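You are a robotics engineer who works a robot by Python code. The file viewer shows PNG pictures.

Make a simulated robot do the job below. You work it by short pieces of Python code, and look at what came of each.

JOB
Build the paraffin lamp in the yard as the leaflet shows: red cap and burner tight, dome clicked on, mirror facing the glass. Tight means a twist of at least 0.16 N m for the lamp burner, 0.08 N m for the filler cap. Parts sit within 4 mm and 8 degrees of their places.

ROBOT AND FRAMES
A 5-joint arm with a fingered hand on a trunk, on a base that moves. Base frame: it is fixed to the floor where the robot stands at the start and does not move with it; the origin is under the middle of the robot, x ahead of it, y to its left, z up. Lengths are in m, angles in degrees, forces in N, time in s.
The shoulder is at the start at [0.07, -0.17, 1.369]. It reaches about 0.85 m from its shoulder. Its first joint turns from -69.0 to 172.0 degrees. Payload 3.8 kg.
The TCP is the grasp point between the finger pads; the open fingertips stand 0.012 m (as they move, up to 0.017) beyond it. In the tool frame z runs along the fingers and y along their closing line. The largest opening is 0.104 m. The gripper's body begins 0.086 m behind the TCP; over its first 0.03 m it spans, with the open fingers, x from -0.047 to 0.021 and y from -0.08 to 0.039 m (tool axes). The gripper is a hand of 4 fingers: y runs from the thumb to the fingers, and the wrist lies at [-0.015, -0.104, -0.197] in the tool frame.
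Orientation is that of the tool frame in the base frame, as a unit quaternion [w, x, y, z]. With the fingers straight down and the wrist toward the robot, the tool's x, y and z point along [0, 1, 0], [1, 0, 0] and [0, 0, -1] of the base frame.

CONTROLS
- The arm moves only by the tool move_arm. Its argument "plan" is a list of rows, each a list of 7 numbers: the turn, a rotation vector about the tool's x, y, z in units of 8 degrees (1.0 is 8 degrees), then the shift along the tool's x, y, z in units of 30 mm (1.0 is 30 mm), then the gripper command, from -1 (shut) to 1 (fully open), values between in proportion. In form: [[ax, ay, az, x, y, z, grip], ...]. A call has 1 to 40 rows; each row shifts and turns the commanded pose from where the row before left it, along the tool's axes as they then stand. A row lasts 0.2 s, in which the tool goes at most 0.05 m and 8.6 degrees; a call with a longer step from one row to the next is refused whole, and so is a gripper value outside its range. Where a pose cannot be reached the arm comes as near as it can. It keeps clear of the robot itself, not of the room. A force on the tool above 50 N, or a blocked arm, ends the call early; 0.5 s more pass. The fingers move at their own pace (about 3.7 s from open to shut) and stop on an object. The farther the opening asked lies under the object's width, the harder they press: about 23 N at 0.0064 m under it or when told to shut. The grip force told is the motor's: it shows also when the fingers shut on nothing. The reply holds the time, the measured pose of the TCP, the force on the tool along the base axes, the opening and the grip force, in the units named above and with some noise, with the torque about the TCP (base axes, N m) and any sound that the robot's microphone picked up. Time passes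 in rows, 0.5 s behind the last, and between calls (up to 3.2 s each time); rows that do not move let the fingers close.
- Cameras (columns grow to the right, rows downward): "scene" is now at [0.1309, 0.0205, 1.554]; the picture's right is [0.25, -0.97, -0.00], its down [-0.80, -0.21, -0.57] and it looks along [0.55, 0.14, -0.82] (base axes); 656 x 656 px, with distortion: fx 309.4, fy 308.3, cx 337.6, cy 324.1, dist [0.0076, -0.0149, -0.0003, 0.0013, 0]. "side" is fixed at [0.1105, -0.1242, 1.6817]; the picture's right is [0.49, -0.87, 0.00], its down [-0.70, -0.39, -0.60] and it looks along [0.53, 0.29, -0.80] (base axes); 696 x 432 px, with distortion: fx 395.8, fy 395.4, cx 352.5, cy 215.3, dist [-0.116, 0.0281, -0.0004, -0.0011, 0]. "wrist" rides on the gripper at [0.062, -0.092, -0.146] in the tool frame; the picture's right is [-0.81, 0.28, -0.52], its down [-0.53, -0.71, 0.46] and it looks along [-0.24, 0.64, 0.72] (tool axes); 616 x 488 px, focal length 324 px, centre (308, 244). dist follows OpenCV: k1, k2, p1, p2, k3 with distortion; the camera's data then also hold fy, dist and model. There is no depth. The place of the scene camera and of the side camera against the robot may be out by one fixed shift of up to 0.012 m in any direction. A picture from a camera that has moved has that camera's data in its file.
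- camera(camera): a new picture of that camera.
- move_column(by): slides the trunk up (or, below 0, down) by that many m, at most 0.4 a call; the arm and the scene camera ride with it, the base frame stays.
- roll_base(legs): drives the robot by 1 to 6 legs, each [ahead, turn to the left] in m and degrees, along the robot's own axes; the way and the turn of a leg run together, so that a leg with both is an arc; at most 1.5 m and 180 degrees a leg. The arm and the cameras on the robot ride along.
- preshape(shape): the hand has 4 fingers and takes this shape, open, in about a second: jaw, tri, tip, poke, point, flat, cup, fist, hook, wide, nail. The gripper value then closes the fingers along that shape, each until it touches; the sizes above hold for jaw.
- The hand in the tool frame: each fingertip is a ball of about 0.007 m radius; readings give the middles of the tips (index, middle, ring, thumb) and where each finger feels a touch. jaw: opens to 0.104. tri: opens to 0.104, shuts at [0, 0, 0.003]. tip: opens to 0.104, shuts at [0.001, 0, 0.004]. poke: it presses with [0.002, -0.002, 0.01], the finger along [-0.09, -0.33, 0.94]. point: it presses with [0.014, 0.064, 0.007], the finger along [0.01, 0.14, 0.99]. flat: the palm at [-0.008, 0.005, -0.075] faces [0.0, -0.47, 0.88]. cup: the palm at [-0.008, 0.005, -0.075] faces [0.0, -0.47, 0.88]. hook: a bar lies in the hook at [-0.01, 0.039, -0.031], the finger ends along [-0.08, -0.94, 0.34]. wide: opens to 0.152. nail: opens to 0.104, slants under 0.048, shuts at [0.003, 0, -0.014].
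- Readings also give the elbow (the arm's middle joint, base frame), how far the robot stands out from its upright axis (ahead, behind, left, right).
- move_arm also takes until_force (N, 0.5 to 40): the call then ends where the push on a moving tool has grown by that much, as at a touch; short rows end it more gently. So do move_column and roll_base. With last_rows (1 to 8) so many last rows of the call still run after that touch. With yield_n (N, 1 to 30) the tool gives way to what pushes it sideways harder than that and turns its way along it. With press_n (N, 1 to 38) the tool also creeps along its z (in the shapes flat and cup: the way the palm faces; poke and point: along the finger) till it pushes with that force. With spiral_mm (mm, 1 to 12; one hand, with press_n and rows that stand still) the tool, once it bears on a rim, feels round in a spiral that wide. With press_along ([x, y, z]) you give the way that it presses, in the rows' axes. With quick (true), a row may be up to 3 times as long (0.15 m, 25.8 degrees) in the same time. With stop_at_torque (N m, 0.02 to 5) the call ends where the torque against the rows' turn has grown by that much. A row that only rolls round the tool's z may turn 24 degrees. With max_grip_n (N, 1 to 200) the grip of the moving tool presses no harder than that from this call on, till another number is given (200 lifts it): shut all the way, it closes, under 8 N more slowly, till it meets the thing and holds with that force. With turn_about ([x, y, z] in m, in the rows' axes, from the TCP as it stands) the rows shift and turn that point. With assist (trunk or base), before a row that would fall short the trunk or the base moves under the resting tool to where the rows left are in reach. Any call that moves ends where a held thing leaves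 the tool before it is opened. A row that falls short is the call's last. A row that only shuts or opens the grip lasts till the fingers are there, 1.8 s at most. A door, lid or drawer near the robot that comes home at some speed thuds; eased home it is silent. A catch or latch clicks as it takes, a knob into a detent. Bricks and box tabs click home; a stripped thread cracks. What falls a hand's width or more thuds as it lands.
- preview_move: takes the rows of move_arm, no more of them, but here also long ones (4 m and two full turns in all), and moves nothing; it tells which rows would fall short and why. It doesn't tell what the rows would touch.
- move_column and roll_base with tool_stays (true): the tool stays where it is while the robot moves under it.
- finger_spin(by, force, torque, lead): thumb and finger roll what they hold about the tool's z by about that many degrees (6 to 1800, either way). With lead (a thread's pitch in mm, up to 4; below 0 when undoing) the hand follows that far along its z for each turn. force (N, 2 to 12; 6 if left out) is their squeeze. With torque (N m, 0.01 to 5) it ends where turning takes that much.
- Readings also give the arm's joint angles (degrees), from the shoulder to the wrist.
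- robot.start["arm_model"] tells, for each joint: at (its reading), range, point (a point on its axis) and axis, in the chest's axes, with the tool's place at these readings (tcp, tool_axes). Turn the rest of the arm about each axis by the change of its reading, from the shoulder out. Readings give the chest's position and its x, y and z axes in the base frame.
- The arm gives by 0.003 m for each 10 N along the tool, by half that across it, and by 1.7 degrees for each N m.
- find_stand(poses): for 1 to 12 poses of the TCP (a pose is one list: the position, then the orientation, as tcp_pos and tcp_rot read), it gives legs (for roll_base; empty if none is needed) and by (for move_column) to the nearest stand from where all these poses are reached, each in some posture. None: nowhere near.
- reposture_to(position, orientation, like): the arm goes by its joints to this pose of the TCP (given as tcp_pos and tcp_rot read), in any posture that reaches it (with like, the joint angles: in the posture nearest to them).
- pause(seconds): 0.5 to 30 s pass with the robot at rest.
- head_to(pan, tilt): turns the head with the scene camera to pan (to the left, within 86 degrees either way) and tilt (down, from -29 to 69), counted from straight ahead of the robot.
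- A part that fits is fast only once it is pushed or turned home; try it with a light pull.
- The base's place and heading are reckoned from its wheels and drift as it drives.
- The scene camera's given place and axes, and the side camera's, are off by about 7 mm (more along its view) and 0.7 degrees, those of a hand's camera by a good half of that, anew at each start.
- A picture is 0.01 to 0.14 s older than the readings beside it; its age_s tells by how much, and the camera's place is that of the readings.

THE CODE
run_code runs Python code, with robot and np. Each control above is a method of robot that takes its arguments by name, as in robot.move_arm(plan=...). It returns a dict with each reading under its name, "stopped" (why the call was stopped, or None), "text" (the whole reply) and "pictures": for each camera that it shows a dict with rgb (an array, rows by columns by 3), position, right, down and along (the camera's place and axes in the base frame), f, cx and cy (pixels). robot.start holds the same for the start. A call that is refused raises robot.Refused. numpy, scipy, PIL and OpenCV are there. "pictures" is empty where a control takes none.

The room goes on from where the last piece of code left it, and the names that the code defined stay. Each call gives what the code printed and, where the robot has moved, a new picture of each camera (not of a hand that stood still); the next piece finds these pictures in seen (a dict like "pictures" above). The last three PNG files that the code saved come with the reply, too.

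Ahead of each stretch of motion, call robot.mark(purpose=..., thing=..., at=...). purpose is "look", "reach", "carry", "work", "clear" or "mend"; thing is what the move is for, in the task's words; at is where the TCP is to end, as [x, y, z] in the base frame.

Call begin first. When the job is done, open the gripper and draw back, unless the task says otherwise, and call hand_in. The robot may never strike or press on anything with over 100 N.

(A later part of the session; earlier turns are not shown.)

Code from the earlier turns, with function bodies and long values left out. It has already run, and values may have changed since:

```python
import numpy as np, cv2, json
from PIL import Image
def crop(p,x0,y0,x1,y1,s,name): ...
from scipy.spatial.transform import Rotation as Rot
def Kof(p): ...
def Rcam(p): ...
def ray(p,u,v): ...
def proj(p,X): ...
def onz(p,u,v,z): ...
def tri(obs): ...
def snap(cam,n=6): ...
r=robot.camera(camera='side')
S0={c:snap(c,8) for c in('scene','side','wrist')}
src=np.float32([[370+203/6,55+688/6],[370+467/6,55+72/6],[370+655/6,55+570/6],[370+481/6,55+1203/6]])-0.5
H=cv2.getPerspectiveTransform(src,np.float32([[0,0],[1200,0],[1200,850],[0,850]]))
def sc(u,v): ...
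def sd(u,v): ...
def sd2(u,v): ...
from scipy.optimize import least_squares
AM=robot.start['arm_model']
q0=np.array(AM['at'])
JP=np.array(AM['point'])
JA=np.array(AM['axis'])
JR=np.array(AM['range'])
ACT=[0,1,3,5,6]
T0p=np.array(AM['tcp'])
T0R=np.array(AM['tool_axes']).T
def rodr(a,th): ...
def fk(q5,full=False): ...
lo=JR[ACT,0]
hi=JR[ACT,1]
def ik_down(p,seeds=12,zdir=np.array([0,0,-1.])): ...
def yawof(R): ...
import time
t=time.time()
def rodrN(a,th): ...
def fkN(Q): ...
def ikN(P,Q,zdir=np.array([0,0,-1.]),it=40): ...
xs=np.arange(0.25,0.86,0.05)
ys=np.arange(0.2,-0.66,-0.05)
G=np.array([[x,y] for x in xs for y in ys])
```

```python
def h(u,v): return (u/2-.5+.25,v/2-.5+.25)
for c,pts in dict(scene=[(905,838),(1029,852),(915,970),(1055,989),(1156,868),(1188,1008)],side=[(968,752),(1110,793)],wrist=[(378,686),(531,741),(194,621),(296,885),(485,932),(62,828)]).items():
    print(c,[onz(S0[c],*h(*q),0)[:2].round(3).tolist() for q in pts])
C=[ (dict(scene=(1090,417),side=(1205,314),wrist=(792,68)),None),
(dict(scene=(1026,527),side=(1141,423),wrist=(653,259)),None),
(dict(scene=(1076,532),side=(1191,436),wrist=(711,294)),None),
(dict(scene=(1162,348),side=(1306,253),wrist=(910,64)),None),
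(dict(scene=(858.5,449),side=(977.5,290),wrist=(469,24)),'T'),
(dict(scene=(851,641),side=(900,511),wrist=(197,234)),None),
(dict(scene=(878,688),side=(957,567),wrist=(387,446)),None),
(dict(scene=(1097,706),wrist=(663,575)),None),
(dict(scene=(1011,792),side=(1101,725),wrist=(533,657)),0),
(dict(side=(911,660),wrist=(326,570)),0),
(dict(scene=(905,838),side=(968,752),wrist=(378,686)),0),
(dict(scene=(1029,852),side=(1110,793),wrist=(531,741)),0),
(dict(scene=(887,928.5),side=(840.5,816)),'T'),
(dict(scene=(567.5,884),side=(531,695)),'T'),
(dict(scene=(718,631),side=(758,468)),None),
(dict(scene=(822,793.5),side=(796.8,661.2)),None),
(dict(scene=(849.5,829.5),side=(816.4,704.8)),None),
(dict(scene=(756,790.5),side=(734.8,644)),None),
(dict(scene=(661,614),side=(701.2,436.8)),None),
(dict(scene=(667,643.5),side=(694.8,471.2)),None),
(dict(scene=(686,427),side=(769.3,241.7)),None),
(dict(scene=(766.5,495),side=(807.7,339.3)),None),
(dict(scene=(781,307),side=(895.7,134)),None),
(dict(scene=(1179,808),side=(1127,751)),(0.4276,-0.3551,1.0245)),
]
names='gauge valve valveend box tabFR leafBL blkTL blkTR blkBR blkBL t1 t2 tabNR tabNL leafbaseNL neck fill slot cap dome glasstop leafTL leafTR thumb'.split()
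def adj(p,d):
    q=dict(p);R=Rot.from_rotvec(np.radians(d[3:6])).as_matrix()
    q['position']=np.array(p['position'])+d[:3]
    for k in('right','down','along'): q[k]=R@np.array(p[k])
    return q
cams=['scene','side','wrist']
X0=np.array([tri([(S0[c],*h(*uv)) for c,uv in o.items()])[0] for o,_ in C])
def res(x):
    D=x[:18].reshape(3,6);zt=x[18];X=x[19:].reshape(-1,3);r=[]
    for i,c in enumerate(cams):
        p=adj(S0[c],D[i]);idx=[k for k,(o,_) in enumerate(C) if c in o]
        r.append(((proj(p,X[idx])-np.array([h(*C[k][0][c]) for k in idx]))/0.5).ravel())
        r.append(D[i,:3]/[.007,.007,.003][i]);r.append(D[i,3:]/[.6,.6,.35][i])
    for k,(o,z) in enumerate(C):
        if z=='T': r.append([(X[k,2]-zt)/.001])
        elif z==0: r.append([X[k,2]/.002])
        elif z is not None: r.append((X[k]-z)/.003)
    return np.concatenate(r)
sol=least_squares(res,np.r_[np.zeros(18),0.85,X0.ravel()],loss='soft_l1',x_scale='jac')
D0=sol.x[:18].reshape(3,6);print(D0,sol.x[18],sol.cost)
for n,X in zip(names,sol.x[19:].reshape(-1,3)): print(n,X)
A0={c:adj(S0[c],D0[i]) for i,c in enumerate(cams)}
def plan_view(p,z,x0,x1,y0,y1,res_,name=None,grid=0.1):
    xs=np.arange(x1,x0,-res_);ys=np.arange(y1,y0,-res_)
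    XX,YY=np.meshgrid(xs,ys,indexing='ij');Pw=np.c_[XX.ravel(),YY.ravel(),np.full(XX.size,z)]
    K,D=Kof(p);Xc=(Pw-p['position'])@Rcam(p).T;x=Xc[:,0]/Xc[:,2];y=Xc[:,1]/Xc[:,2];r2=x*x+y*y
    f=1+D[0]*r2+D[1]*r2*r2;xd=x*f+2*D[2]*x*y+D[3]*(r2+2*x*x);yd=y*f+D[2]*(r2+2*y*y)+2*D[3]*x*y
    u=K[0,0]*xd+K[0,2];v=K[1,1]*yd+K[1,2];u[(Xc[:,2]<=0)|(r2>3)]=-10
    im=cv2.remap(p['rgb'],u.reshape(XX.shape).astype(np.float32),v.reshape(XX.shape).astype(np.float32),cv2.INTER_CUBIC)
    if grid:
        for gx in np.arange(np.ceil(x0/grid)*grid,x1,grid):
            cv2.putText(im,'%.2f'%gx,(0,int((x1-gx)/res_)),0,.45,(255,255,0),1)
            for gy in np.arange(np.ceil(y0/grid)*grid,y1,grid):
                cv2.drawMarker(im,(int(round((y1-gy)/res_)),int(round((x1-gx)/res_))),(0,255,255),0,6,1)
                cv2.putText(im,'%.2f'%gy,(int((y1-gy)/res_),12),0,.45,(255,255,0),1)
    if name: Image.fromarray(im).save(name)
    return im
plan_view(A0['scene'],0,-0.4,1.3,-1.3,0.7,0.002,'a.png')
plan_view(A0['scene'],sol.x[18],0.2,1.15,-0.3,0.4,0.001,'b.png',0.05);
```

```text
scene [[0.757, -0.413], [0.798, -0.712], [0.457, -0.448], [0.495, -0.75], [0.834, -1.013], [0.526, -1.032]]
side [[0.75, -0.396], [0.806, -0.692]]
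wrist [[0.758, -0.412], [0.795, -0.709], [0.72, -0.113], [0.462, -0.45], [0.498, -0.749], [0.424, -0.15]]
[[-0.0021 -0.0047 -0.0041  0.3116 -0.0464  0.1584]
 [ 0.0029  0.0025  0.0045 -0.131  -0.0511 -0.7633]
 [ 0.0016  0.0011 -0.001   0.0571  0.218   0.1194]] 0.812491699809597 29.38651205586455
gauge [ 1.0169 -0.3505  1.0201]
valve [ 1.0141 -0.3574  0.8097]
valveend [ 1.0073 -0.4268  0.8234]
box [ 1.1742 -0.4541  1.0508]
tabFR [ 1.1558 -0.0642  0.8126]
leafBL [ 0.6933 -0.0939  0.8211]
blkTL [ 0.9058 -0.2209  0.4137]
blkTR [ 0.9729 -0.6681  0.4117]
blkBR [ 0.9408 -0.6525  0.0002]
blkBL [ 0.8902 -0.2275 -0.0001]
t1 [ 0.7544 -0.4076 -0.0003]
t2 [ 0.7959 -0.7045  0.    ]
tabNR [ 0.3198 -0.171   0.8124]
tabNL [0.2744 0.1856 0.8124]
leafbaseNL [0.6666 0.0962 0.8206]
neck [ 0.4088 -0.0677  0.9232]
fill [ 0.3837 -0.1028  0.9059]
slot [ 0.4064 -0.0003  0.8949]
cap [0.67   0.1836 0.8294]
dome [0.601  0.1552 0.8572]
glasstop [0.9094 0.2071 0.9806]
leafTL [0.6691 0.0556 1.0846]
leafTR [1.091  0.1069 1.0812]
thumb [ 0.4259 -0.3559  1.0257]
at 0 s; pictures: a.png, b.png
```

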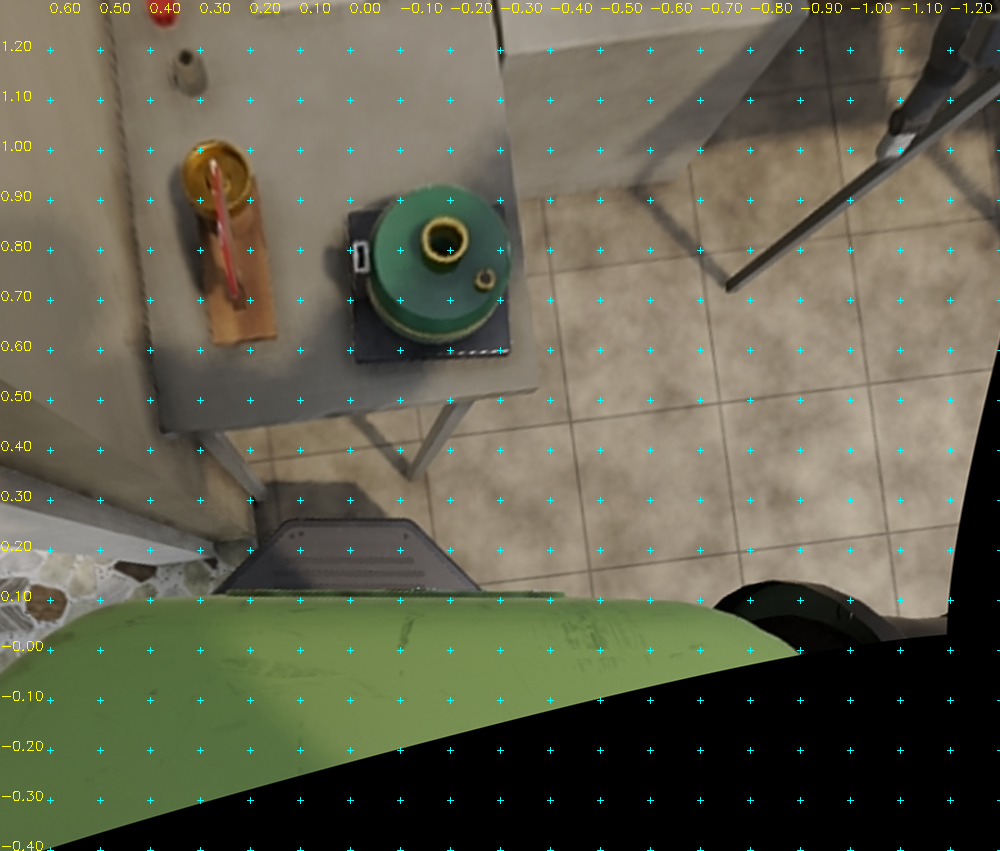

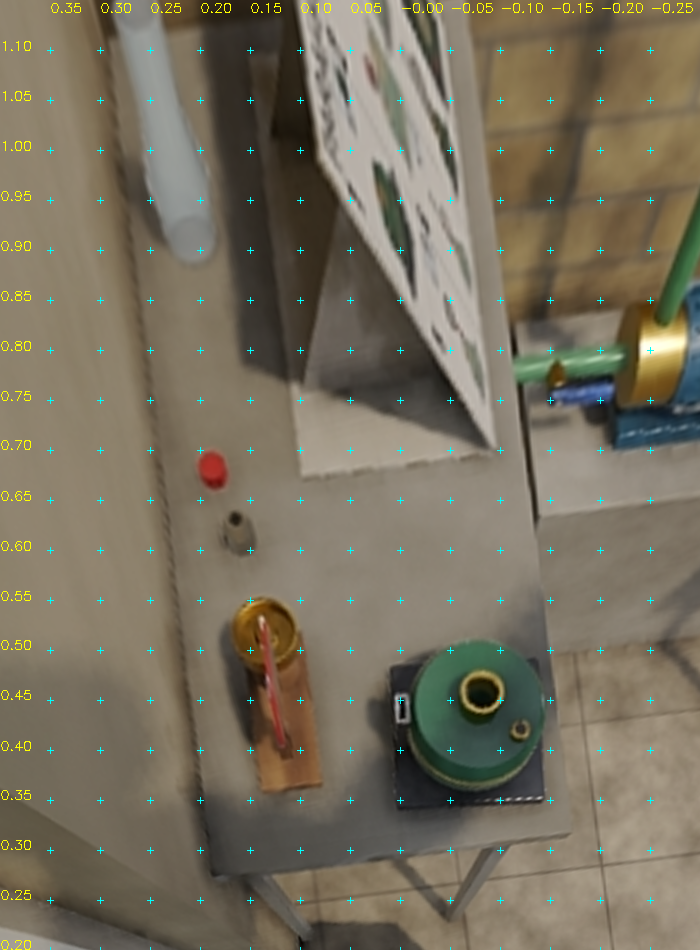

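```python
def Rdown(yaw):
    c,s=np.cos(np.radians(yaw)),np.sin(np.radians(yaw))
    return np.array([[-s,c,0],[c,s,0],[0,0,-1.]]).T
def ik6N(P,Rt,Q,it=50):
    # P: x,y in chest frame; the height is free (trunk)
    Q=Q.copy()
    for k in range(it):
        p,R,pts,axs=fkN(Q)
        er=Rot.from_matrix(Rt@R.transpose(0,2,1)).as_rotvec()
        e=np.c_[(P-p[:,:2])*3,er]
        J=np.concatenate([np.cross(axs,p[:,None]-pts)[:,:,:2]*3,axs],2)
        dq=np.degrees(np.linalg.solve(J@J.transpose(0,2,1)+1e-5*np.eye(5),(J@e[:,:,None]))[:,:,0])
        m=np.abs(dq).max(1,keepdims=True);dq*=np.minimum(1,10/np.maximum(m,1e-9));Q=np.clip(Q+dq,lo,hi)
    p,R,pts,axs=fkN(Q)
    ok=(np.linalg.norm(P-p[:,:2],axis=1)<5e-4)&(np.linalg.norm(Rot.from_matrix(Rt@R.transpose(0,2,1)).as_rotvec(),axis=1)<3e-3)
    return Q,ok,p[:,2],pts
xs=np.arange(0.2,0.81,0.05);ys=np.arange(-0.1,-0.81,-0.05)
G=np.array([[x,y] for x in xs for y in ys])
for yaw in(-30,0,30,60):
    Q,ok,dz,pts=ik6N(G,Rdown(yaw),np.tile(q0[ACT],(len(G),1)))
    ok&=Q[:,1]>60
    print('yaw',yaw);print('     '+' '.join('%5.2f'%y for y in ys))
    for i,x in enumerate(xs):
        if ok[i*len(ys):(i+1)*len(ys)].any(): print('%.2f '%x+' '.join('%5d'%(1000*dz[i*len(ys)+j]) if ok[i*len(ys)+j] else '    .' for j in range(len(ys))))
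for pl in ([[0,0,0,0,0,1,1]]*6,[[0,0,0,0,0,-1,1]]*6,[[0,0,1,0,0,0,1]]*6,[[0,0,-1,0,0,0,1]]*6):
    r=robot.preview_move(plan=pl);print(r)
```

```text
yaw -30
     -0.10 -0.15 -0.20 -0.25 -0.30 -0.35 -0.40 -0.45 -0.50 -0.55 -0.60 -0.65 -0.70 -0.75 -0.80
0.20     .     .     .     .     .     .     .     .     .     .     .  -535  -495  -443  -363
0.25     .     .     .     .     .     .     .     .     .  -543  -524  -499  -466  -417  -337
0.30     .     .     .     .     .  -391  -443  -475  -489  -491  -482  -464  -434  -386  -300
0.35     .     .     .     .     .     .  -416  -435  -449  -454  -448  -431  -401  -350  -241
0.40     .     .     .     .     .     .     .  -427  -430  -429  -420  -401  -367  -308     .
0.45     .     .     .     .     .     .     .     .     .  -412  -396  -371  -329  -247     .
yaw 0
     -0.10 -0.15 -0.20 -0.25 -0.30 -0.35 -0.40 -0.45 -0.50 -0.55 -0.60 -0.65 -0.70 -0.75 -0.80
0.20     .     .     .     .     .     .     .     .     .  -549  -525  -491  -440  -358     .
0.25     .     .     .     .     .     .  -526  -533  -531  -520  -499  -466  -417  -332     .
0.30     .     .     .     .  -403  -452  -480  -493  -495  -487  -468  -436  -385  -291     .
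0.35     .     .     .     .  -368  -410  -438  -454  -458  -451  -433  -400  -345  -216     .
0.40     .     .     .  -321  -351  -380  -403  -417  -420  -413  -393  -356  -291     .     .
0.45     .     .     .  -318  -337  -356  -372  -382  -382  -371  -347  -302  -203     .     .
0.50     .     .     .     .  -321  -333  -342  -345  -340  -324  -292  -227     .     .     .
0.55     .     .     .     .     .  -305  -307  -304  -292  -266  -215     .     .     .     .
0.60     .     .     .     .     .  -269  -265  -253  -229  -181     .     .     .     .     .
0.65     .     .     .     .     .     .  -205  -178  -114     .     .     .     .     .     .
yaw 30
     -0.10 -0.15 -0.20 -0.25 -0.30 -0.35 -0.40 -0.45 -0.50 -0.55 -0.60 -0.65 -0.70 -0.75 -0.80
0.20     .     .     .  -451  -490  -512  -524  -526  -518  -500  -471  -425  -346     .     .
0.25     .     .     .  -419  -461  -487  -500  -503  -496  -479  -449  -402  -317     .     .
0.30     .     .     .  -386  -430  -457  -472  -476  -469  -452  -421  -370  -267     .     .
0.35     .     .     .  -354  -396  -424  -439  -443  -436  -417  -383  -324     .     .     .
0.40     .     .  -257  -319  -359  -386  -401  -404  -396  -374  -334  -256     .     .     .
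0.45     .     .  -197  -273  -316  -342  -355  -357  -346  -318  -264     .     .     .     .
0.50     .     .     .  -206  -258  -286  -298  -297  -279  -238     .     .     .     .     .
0.55     .     .     .     .  -165  -204  -217  -209  -170     .     .     .     .     .     .
yaw 60
     -0.10 -0.15 -0.20 -0.25 -0.30 -0.35 -0.40 -0.45 -0.50 -0.55 -0.60 -0.65 -0.70 -0.75 -0.80
0.25     .     .  -376  -424  -454     .     .     .     .     .     .  -327     .     .     .
0.30     .     .  -347  -397  -428  -446  -453  -450  -436  -409  -363  -275     .     .     .
0.35     .  -168  -305  -361  -394  -413  -420  -416  -400  -369  -314     .     .     .     .
0.40     .     .  -236  -310  -348  -369  -376  -371  -351  -312  -229     .     .     .     .
0.45     .     .     .  -227  -283  -309  -317  -309  -281  -218     .     .     .     .     .
0.50     .     .     .     .  -150  -210  -222  -205  -117     .     .     .     .     .     .
{'stopped': None, 'text': "would fall short: row 1, 2, 3, 4, 5, 6 (row 1: the arm can't take that pose from this posture; short by 0.028 m and 0.0 degrees; no clear posture reaches the last pose from here; with assist the robot looks for a place from which the rows are in reach)\nfingertips at the last pose, as now bent (base frame): [[0.545, -0.349, 0.845], [0.546, -0.366, 0.844], [0.546, -0.383, 0.848], [0.428, -0.355, 0.846]]", 'would fall short': "row 1, 2, 3, 4, 5, 6 (row 1: the arm can't take that pose from this posture; short by 0.028 m and 0.0 degrees; no clear posture reaches the last pose from here; with assist the robot looks for a place from which the rows are in reach)", 'fingertips at the last pose, as now bent (base frame)': [[0.545, -0.349, 0.845], [0.546, -0.366, 0.844], [0.546, -0.383, 0.848], [0.428, -0.355, 0.846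]], 'pictures': {}}
{'stopped': None, 'text': "would fall short: row 1, 2, 3, 4, 5, 6 (row 1: the arm can't take that pose from this posture; short by 0.029 m and 0.0 degrees; no clear posture reaches the last pose from here; with assist the robot looks for a place from which the rows are in reach)\nfingertips at the last pose, as now bent (base frame): [[0.545, -0.349, 1.205], [0.546, -0.366, 1.204], [0.546, -0.383, 1.208], [0.428, -0.355, 1.206]]", 'would fall short': "row 1, 2, 3, 4, 5, 6 (row 1: the arm can't take that pose from this posture; short by 0.029 m and 0.0 degrees; no clear posture reaches the last pose from here; with assist the robot looks for a place from which the rows are in reach)", 'fingertips at the last pose, as now bent (base frame)': [[0.545, -0.349, 1.205], [0.546, -0.366, 1.204], [0.546, -0.383, 1.208], [0.428, -0.355, 1.206]], 'pictures': {}}
{'stopped': None, 'text': "would fall short: row 1, 2, 3, 4, 5, 6 (row 1: the arm can't take that pose from this posture; short by 0.001 m and 7.0 degrees; no clear posture reaches the last pose from here; it does with the tool turned by [-1.0, -15.0, 0.0] degrees about the base axes; with assist the robot looks for a place from which the rows are in reach)\nfingertips at the last pose, as now bent (base frame): [[0.531, -0.394, 1.025], [0.519, -0.406, 1.024], [0.506, -0.418, 1.028], [0.448, -0.311, 1.026]]", 'would fall short': "row 1, 2, 3, 4, 5, 6 (row 1: the arm can't take that pose from this posture; short by 0.001 m and 7.0 degrees; no clear posture reaches the last pose from here; it does with the tool turned by [-1.0, -15.0, 0.0] degrees about the base axes; with assist the robot looks for a place from which the rows are in reach)", 'fingertips at the last pose, as now bent (base frame)': [[0.531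, -0.394, 1.025], [0.519, -0.406, 1.024], [0.506, -0.418, 1.028], [0.448, -0.311, 1.026]], 'pictures': {}}
{'stopped': None, 'text': "would fall short: row 1, 2, 3, 4, 5, 6 (row 1: the arm can't take that pose from this posture; short by 0.001 m and 7.0 degrees; no clear posture reaches the last pose from here; with assist the robot looks for a place from which the rows are in reach)\nfingertips at the last pose, as now bent (base frame): [[0.522, -0.308, 1.025], [0.535, -0.319, 1.024], [0.548, -0.33, 1.028], [0.448, -0.399, 1.026]]", 'would fall short': "row 1, 2, 3, 4, 5, 6 (row 1: the arm can't take that pose from this posture; short by 0.001 m and 7.0 degrees; no clear posture reaches the last pose from here; with assist the robot looks for a place from which the rows are in reach)", 'fingertips at the last pose, as now bent (base frame)': [[0.522, -0.308, 1.025], [0.535, -0.319, 1.024], [0.548, -0.33, 1.028], [0.448, -0.399, 1.026]], 'pictures': {}}
at 0 s; pictures: scene, wrist, side
```

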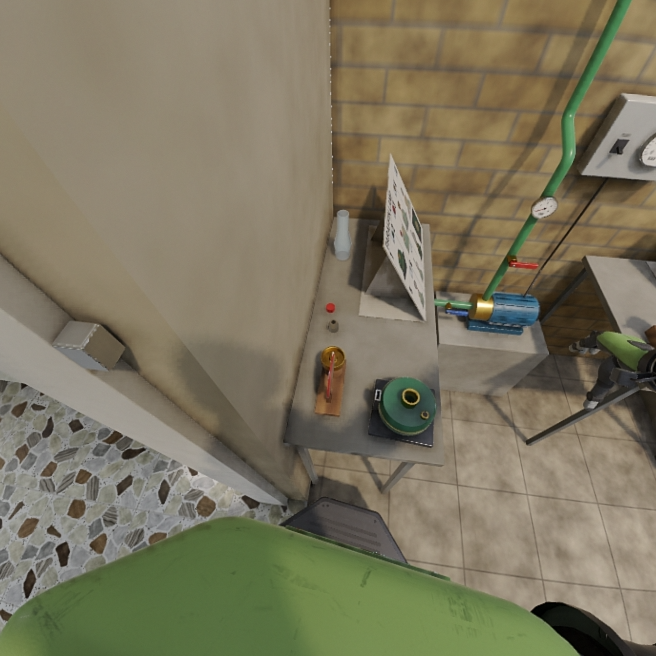

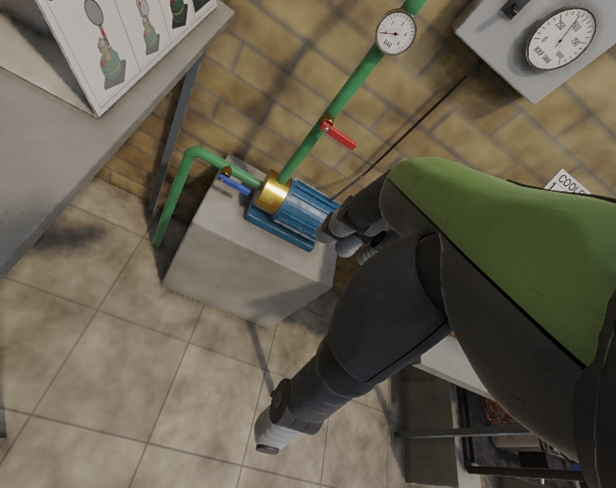

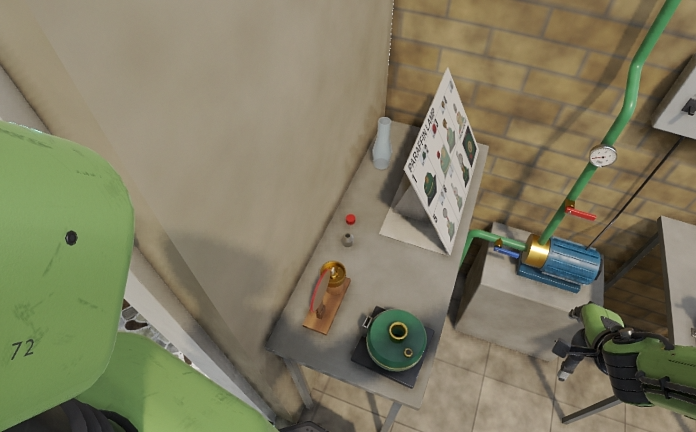

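```python
robot.mark(purpose='look',thing='floor beside the table',at=[0.487,-0.355,1.027])
r=robot.head_to(pan=70,tilt=69);L=snap('scene',4);crop(L,0,0,656,656,1.5,'a.png')
r=robot.head_to(pan=-70,tilt=58);Rr=snap('scene',4);crop(Rr,0,0,656,656,1.5,'b.png')
print(r['text'])
plan_view(Rr,0,-0.9,1.3,-1.8,0.4,0.0025,'c.png',0.2);
```

```text
t: 4.3
tcp_pos: [0.487, -0.3548, 1.0271]
tcp_rot: [-0.001, 0.707, 0.707, -0.001]
wrist_force: [0.1, 0.2, 0.5]
ft_torque: [-0.04, 0.04, 0.01]
finger_gap: 0.1036
gripper_force: 0.1
shape: jaw
fingertips: [[0.0055, 0.0574, 0.0036], [-0.011, 0.0593, 0.004], [-0.028, 0.0592, 0.0008], [-0.0003, -0.0594, 0.0026]]
joint angles: [-53.0, 129.2, 0.0, 112.4, 0.0, -22.4, 129.2]
elbow: [0.2615, -0.432, 1.4759]
trunk travel left (down, up): [-0.821, 0.119]
robot x, y, heading: [-0.0015, -0.0017, -0.1]
stands out: [0.564, 0.272, 0.309, 0.509]
chest position: [0.0005, -0.0008, 1.3678]
chest axes: [[1.0, 0.0, 0.0], [0.0, 1.0, 0.0003], [0.0, -0.0003, 1.0]]
head pan, tilt: [-70.0, 57.9]
at 4 s; pictures: scene, wrist, side, a.png, b.png, c.png
```

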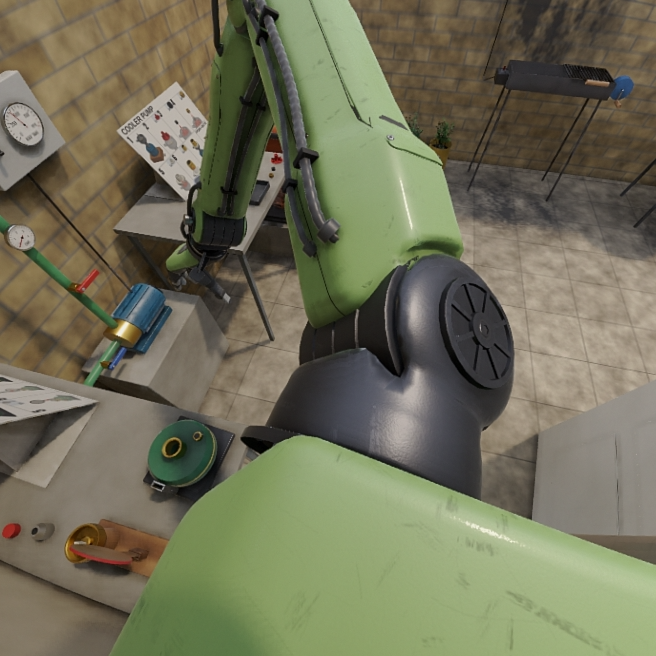

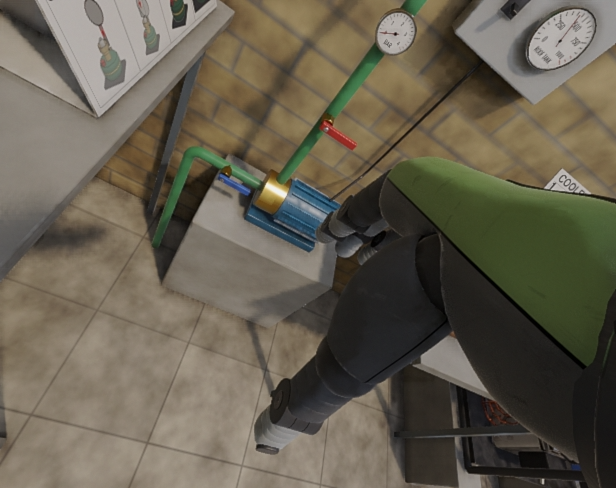

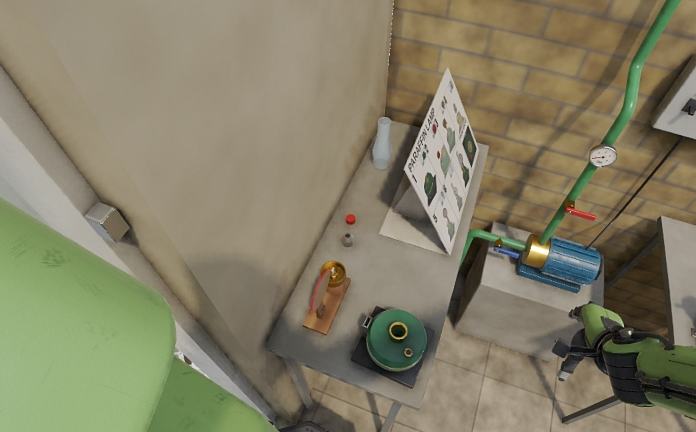

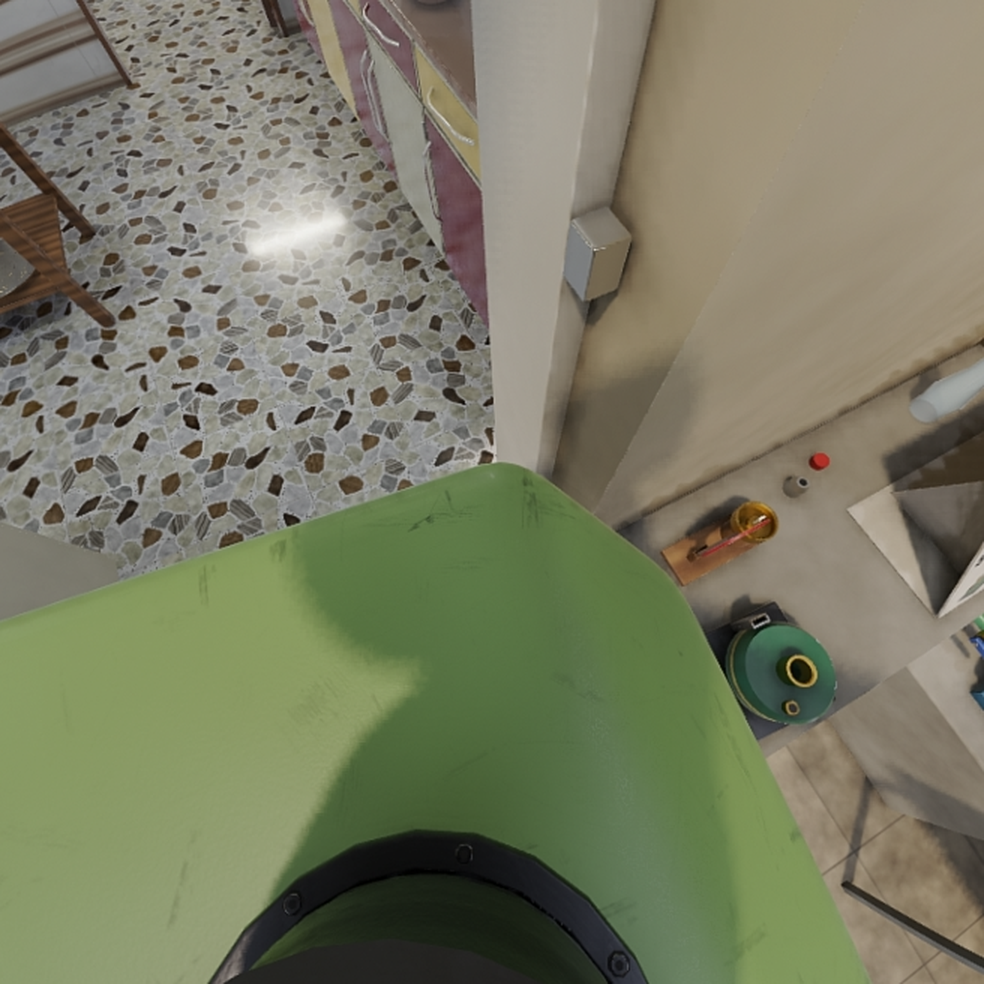

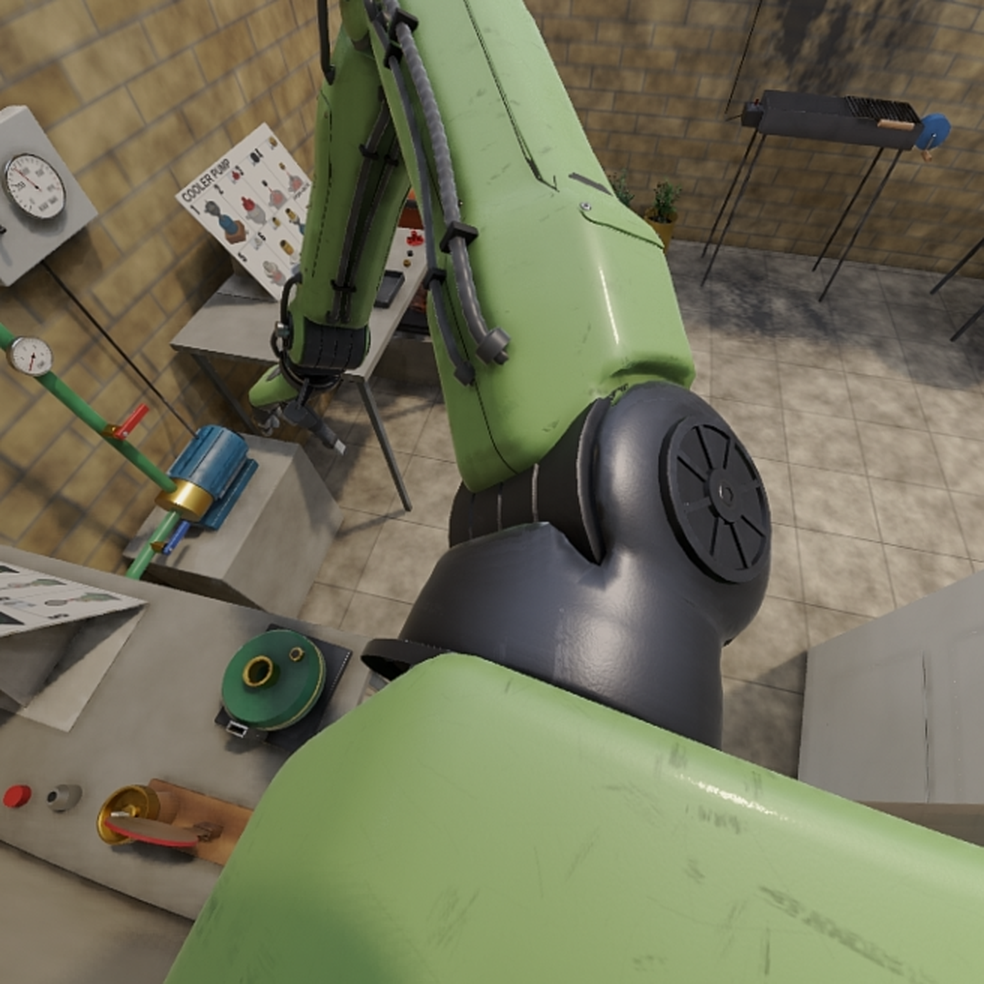

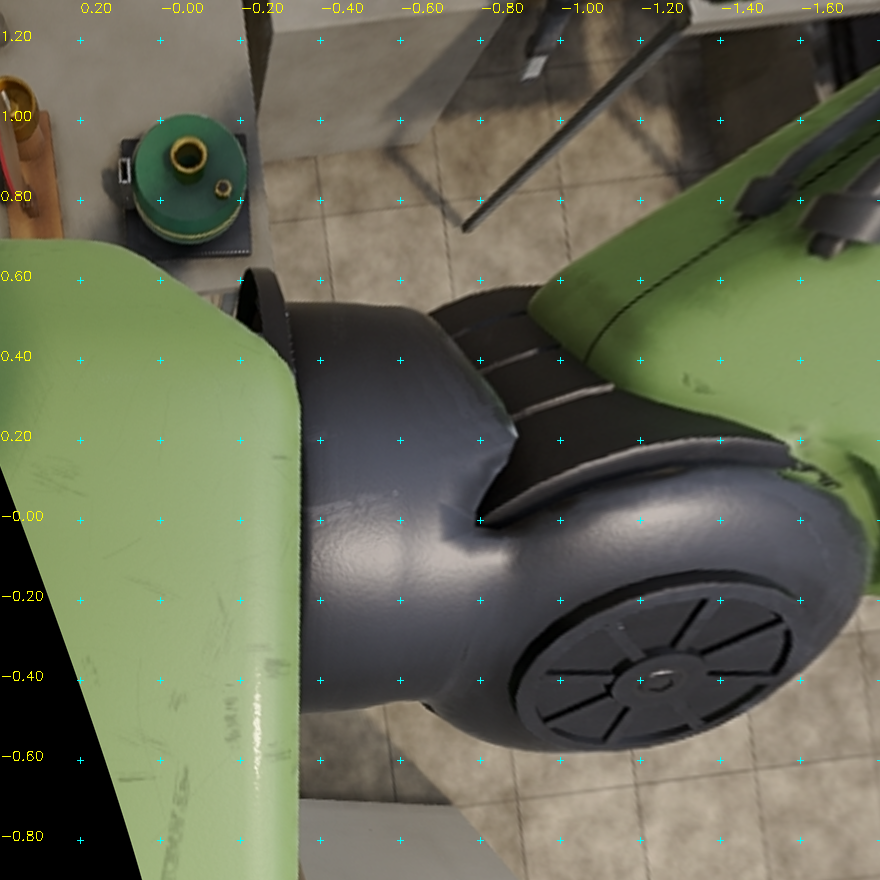

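```python
def gcrop(p,x0,y0,x1,y1,s,name=None,curves=(),pts=(),step=10,gamma=1.0):
    M=np.array([[s,0,-x0*s],[0,s,-y0*s]],float)
    src=p['rgb'] if gamma==1 else (255*(p['rgb']/255.)**gamma).astype(np.uint8)
    im=cv2.warpAffine(src,M,(int((x1-x0)*s),int((y1-y0)*s)),flags=cv2.INTER_CUBIC)
    for c in curves:
        uv=(proj(p,c)-[x0,y0])*s
        for q in uv:
            if abs(q).max()<1e4: cv2.circle(im,(int(round(q[0])),int(round(q[1]))),1,(0,255,255),-1)
    for X in pts:
        q=(proj(p,X)[0]-[x0,y0])*s
        if abs(q).max()<1e4: cv2.drawMarker(im,(int(round(q[0])),int(round(q[1]))),(255,0,255),0,12,1)
    if step:
        for u in range(int(np.ceil(x0/step)*step),int(x1),step):
            cv2.line(im,(int((u-x0)*s),0),(int((u-x0)*s),6),(255,255,0),1);cv2.putText(im,str(u),(int((u-x0)*s)-12,18),0,.4,(255,255,0),1)
        for v in range(int(np.ceil(y0/step)*step),int(y1),step):
            cv2.line(im,(0,int((v-y0)*s)),(6,int((v-y0)*s)),(255,255,0),1);cv2.putText(im,str(v),(8,int((v-y0)*s)+4),0,.4,(255,255,0),1)
    if name: Image.fromarray(im).save(name)
    return im
gcrop(S0['side'],295,250,360,340,12,'a.png');gcrop(S0['scene'],305,335,360,420,12,'b.png');gcrop(Rr,0,500,170,590,8,'c.png');
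print('wall corner', [tri([(A0['scene'],*h(*a)),(A0['side'],*h(*b))]) for a,b in [((666,430),(771,230))]])
for p,uvs in((A0['scene'],[(661,50),(666,400)]),(A0['side'],[(786,10),(772,220)])):
    for uv in uvs:
        o,d=ray(p,*h(*uv));print([ (o+d*(x-o[0])/d[0]).round(3) for x in(1.15,1.2)])
print(onz(A0['scene'],*h(615,1003),0),onz(A0['scene'],*h(622,962),0),onz(A0['side'],603/2,822/2,0))
```

```text
wall corner [(array([1.1683, 0.3124, 0.778 ]), [0.0008, 0.0008])]
[array([1.15 , 0.304, 1.348]), array([1.2  , 0.318, 1.338])]
[array([1.15 , 0.306, 0.857]), array([1.2  , 0.32 , 0.823])]
[array([1.15 , 0.309, 1.185]), array([1.2  , 0.33 , 1.161])]
[array([1.15 , 0.305, 0.817]), array([1.2  , 0.325, 0.775])]
[0.2255 0.187  0.    ] [0.3066 0.1964 0.    ] [0.2784 0.1926 0.    ]
at 4 s; pictures: a.png, b.png, c.png
```

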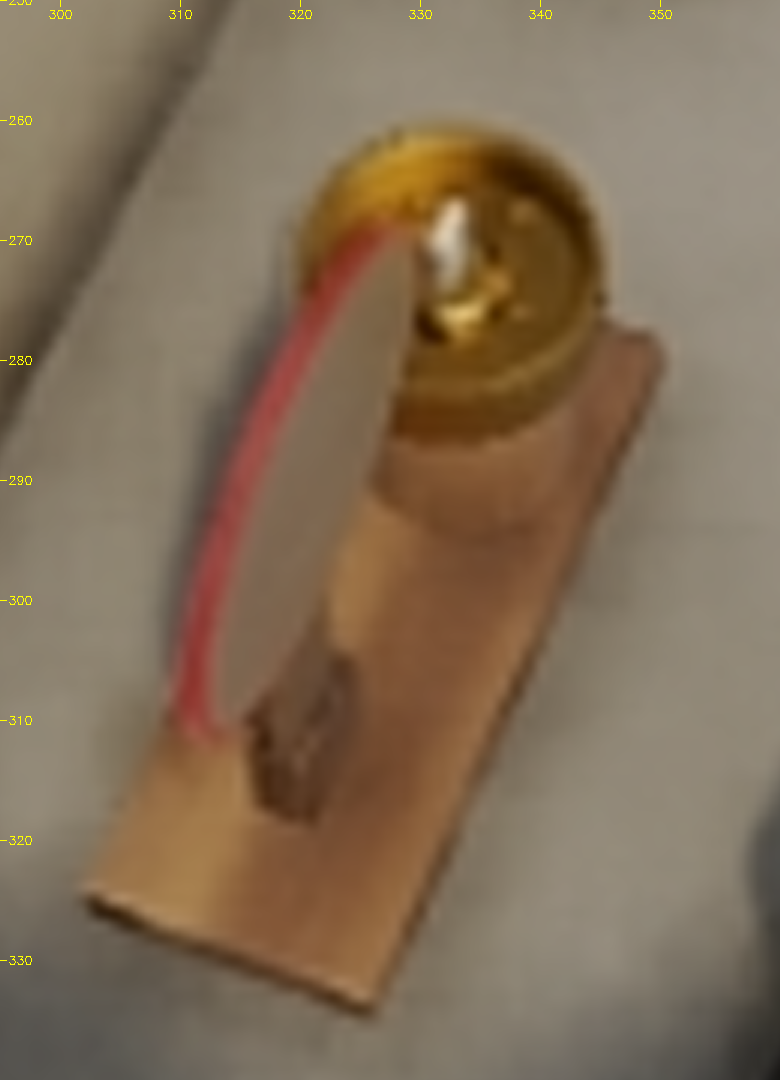

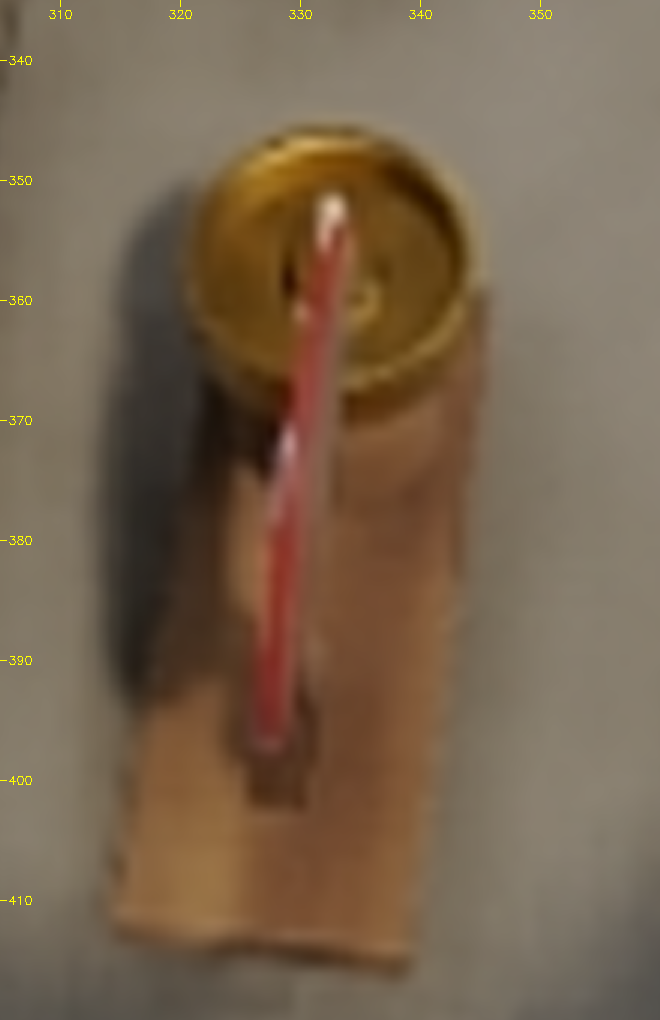

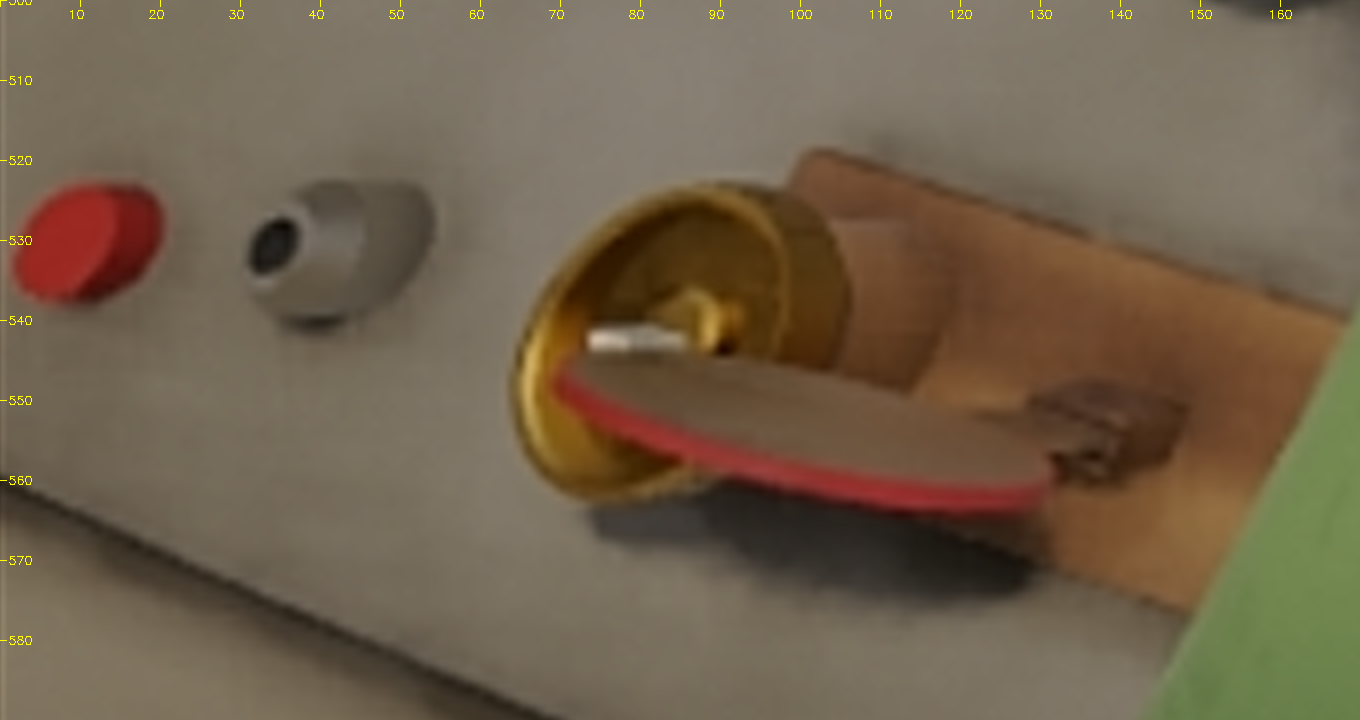

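```python
print('mirror',tri([(A0['scene'],330.3,376),(A0['side'],319.5,290.3)]))
print('burner',tri([(A0['scene'],332.8,356.7),(A0['side'],332.6,271.7)]))
print('holder',onz(A0['scene'],328,398,0.818),onz(A0['side'],320,314.5,0.818))
def Rz(a):
    c,s=np.cos(np.radians(a)),np.sin(np.radians(a));return np.array([[c,-s,0],[s,c,0],[0,0,1.]])
T=dict(cap=(0.67,0.184,.822),fill=(0.384,-0.103,.915),burn=(0.487,0.125,.865),neck=(0.409,-0.068,.945),dome=(0.601,0.155,.835),mirror=(0.405,0.115,.95),slot=(0.406,0,1.01))
def stand_report(x,y,hd,T=T):
    print('stand',x,y,hd)
    dzs=np.arange(-0.7,-0.1,0.01)
    for n,p in T.items():
        c=Rz(-hd)@(np.array(p)-[x,y,0])
        P=np.c_[np.tile(c[:2],(len(dzs),1)),dzs]
        Q,ok,yw,pts=ikN(P,np.tile(np.array([10,0,90,-60,0.]),(len(P),1)))
        ok&=(Q>lo+3).all(1)&(Q<hi-3).all(1)&(Q[:,2]>25)
        if ok.any(): print('  %-7s chest xy'%n,c[:2].round(3),'chest z %.2f..%.2f'%(p[2]-dzs[ok].max(),p[2]-dzs[ok].min()),'yaw %.0f..%.0f'%(yw[ok].min()+hd,yw[ok].max()+hd))
        else: print('  ',n,c[:2].round(3),'no')
for s in [(0.31,-0.51,97),(0.32,-0.5,105),(0.33,-0.52,112),(0.30,-0.49,90)]: stand_report(*s)
```

```text
mirror (array([0.3952, 0.1044, 0.9609]), [0.0008, 0.0008])
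burner (array([0.472 , 0.1209, 0.9014]), [0.0007, 0.0007])
holder [0.4    0.1152 0.818 ] [0.3988 0.1161 0.818 ]
stand 0.31 -0.51 97
  cap     chest xy [ 0.645 -0.442] chest z 0.93..1.33 yaw 50..60
  fill    chest xy [ 0.395 -0.123] chest z 1.26..1.61 yaw 101..105
  burn    chest xy [ 0.609 -0.253] chest z 1.05..1.49 yaw 77..85
  neck    chest xy [ 0.427 -0.152] chest z 1.25..1.65 yaw 97..98
  dome    chest xy [ 0.625 -0.37 ] chest z 0.96..1.41 yaw 58..70
  mirror  chest xy [ 0.609 -0.17 ] chest z 1.14..1.59 yaw 94..95
  slot    chest xy [ 0.494 -0.157] chest z 1.29..1.71 yaw 96..97
stand 0.32 -0.5 105
  cap     chest xy [ 0.57  -0.515] chest z 0.93..1.38 yaw 36..56
  fill    chest xy [ 0.367 -0.165] chest z 1.30..1.61 yaw 103..104
  burn    chest xy [ 0.56  -0.323] chest z 1.10..1.52 yaw 67..84
  neck    chest xy [ 0.394 -0.198] chest z 1.30..1.65 yaw 94..100
  dome    chest xy [ 0.56  -0.441] chest z 1.05..1.45 yaw 44..68
  mirror  chest xy [ 0.572 -0.241] chest z 1.18..1.62 yaw 86..94
  slot    chest xy [ 0.461 -0.212] chest z 1.31..1.71 yaw 89..98
stand 0.33 -0.52 112
  cap     chest xy [ 0.525 -0.579] chest z 0.95..1.37 yaw 25..51
  fill    chest xy [ 0.366 -0.206] chest z 1.30..1.61 yaw 99..106
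  burn    chest xy [ 0.539 -0.387] chest z 1.12..1.52 yaw 58..83
  neck    chest xy [ 0.389 -0.243] chest z 1.29..1.65 yaw 88..102
  dome    chest xy [ 0.524 -0.504] chest z 1.08..1.44 yaw 33..64
  mirror  chest xy [ 0.561 -0.307] chest z 1.19..1.61 yaw 78..93
  slot    chest xy [ 0.454 -0.265] chest z 1.32..1.71 yaw 82..99
stand 0.3 -0.49 90
  cap     chest xy [ 0.674 -0.37 ] chest z 0.93..1.33 yaw 56..63
  fill    chest xy [ 0.387 -0.084] chest z 1.26..1.61 yaw 98..110
  burn    chest xy [ 0.615 -0.187] chest z 1.04..1.49 yaw 84..86
  neck    chest xy [ 0.422 -0.109] chest z 1.25..1.65 yaw 95..103
  dome    chest xy [ 0.645 -0.301] chest z 0.95..1.41 yaw 64..72
  mirror  chest xy [ 0.605 -0.105] chest z 1.14..1.59 yaw 96..100
  slot    chest xy [ 0.49  -0.106] chest z 1.29..1.71 yaw 96..103
at 4 s; pictures: none, as the robot has not moved
```

```python
LOG=[];cur=None
def rec(r,show=True):
    global cur
    cur=r;LOG.append({k:v for k,v in r.items() if k!='pictures'})
    if show:
        skip=('trunk travel','stands out','chest axes','elbow')
        print(' | '.join(l for l in r['text'].split('\n') if not l.startswith(skip)))
    return r
rec(robot.start,False);rec(r if 'tcp_pos' in r else robot.start,False)
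def q2R(q): return Rot.from_quat([q[1],q[2],q[3],q[0]]).as_matrix()
def R2q(R):
    x,y,z,w=Rot.from_matrix(R).as_quat();return [float(w),float(x),float(y),float(z)]
def chest(r=None):
    r=r or cur;M=np.array(r['chest axes']).T;u,s,vt=np.linalg.svd(M);return np.array(r['chest position']),u@vt
def pose(r=None):
    r=r or cur;return np.array(r['tcp_pos']),q2R(r['tcp_rot'])
def joints(r=None): return np.array((r or cur)['joint angles'])[ACT]
cp,cR=chest()
tgt=np.array([0.45,-0.22,1.04])
Q,ok,yw,pts=ikN((cR.T@(tgt-cp))[None],np.array([[10,0,90,-60,0.]]));print(Q,ok,yw,pts)
pp,RR,ptsN,_=fkN(np.linspace(joints(),Q[0],9));print(pp+cp)
Rt=cR@fk(Q[0])[1]
like=np.zeros(7);like[ACT]=Q[0]
robot.mark(purpose='reach',thing='red cap',at=tgt.tolist())
try: rec(robot.reposture_to(position=tgt.tolist(),orientation=R2q(Rt),like=like.tolist()))
except robot.Refused as e: print('refused',e)
```

```text
[[   7.2103   11.5644  133.1021 -105.0554   19.3252]] [ True] [-17.125] [[[ 0.0699 -0.1001  0.0001]
  [ 0.0699 -0.1692  0.0001]
  [ 0.1411 -0.2373 -0.3262]
  [ 0.3453 -0.2028 -0.1304]
  [ 0.377  -0.2126 -0.1743]]]
[[ 0.4879 -0.3558  1.0272]
 [ 0.4928 -0.4063  1.0521]
 [ 0.4842 -0.4439  1.0646]
 [ 0.4685 -0.463   1.0633]
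 [ 0.4527 -0.4592  1.0509]
 [ 0.4424 -0.4303  1.0337]
 [ 0.4401 -0.3774  1.0207]
 [ 0.4444 -0.305   1.0207]
 [ 0.45   -0.2201  1.0401]]
t: 9.0 | tcp_pos: [0.4485, -0.2198, 1.0402] | tcp_rot: [0.0, 0.804, 0.595, 0.001] | wrist_force: [1.2, 0.9, -0.7] | ft_torque: [0.02, 0.02, 0.03] | finger_gap: 0.1036 | gripper_force: 0.0 | shape: jaw | fingertips: [[0.0055, 0.0574, 0.0036], [-0.011, 0.0593, 0.004], [-0.028, 0.0592, 0.0008], [-0.0003, -0.0594, 0.0026]] | joint angles: [7.0, 11.6, 0.0, 133.0, 0.0, -104.7, 19.3] | robot x, y, heading: [-0.0015, -0.0017, -0.1] | chest position: [0.0005, -0.0004, 1.3678] | head pan, tilt: [-70.0, 57.9]
at 9 s; pictures: scene, wrist, side
```

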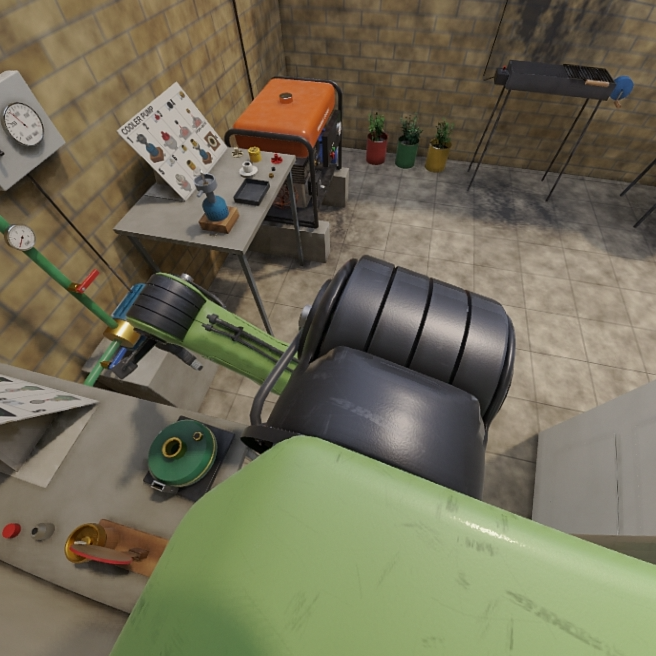

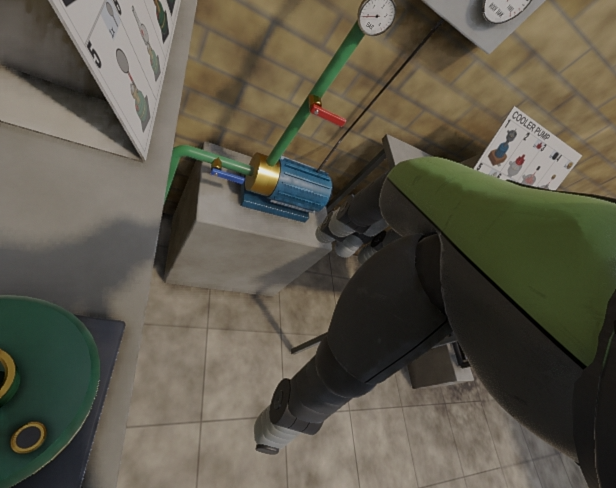

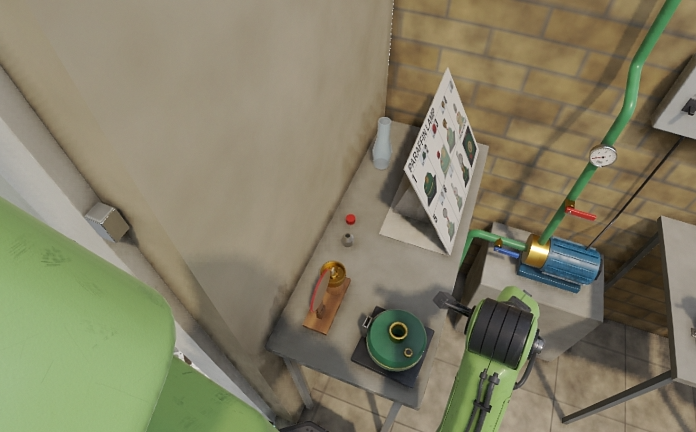

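```python
S1={c:snap(c,4) for c in('wrist','side')}
def simlegs(s,legs):
    x,y,hd=s
    for d,a in legs:
        if abs(a)<1e-6: x+=d*np.cos(np.radians(hd));y+=d*np.sin(np.radians(hd))
        else:
            R=d/np.radians(a);x+=R*(np.sin(np.radians(hd+a))-np.sin(np.radians(hd)));y+=-R*(np.cos(np.radians(hd+a))-np.cos(np.radians(hd)))
        hd+=a
    return x,y,hd
legs=[[-0.06,0],[-0.09,-72],[0.386,0],[0.382,82],[0,87]]
print(simlegs(cur['robot x, y, heading'],legs))
robot.mark(purpose='reach',thing='red cap',at=[0.453,-0.027,1.04])
rec(robot.head_to(pan=-25,tilt=50),False)
rec(robot.roll_base(legs=legs))
```

```text
(np.float64(0.28899651440699253), np.float64(-0.5002059162848486), 96.9)
t: 23.8 | tcp_pos: [0.4348, -0.0172, 1.0404] | tcp_rot: [0.0, 0.077, 0.997, 0.0] | wrist_force: [0.8, -1.1, -0.3] | ft_torque: [0.01, 0.0, 0.04] | finger_gap: 0.1036 | gripper_force: 0.0 | shape: jaw | fingertips: [[0.0055, 0.0574, 0.0036], [-0.011, 0.0593, 0.004], [-0.028, 0.0592, 0.0008], [-0.0003, -0.0594, 0.0026]] | joint angles: [7.1, 11.6, 0.0, 132.8, 0.0, -104.7, 19.4] | robot x, y, heading: [0.2814, -0.4949, 98.3] | chest position: [0.2816, -0.4948, 1.3686] | head pan, tilt: [-25.0, 50.0] | cut short: leg 4
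at 24 s; pictures: scene, wrist, side
```

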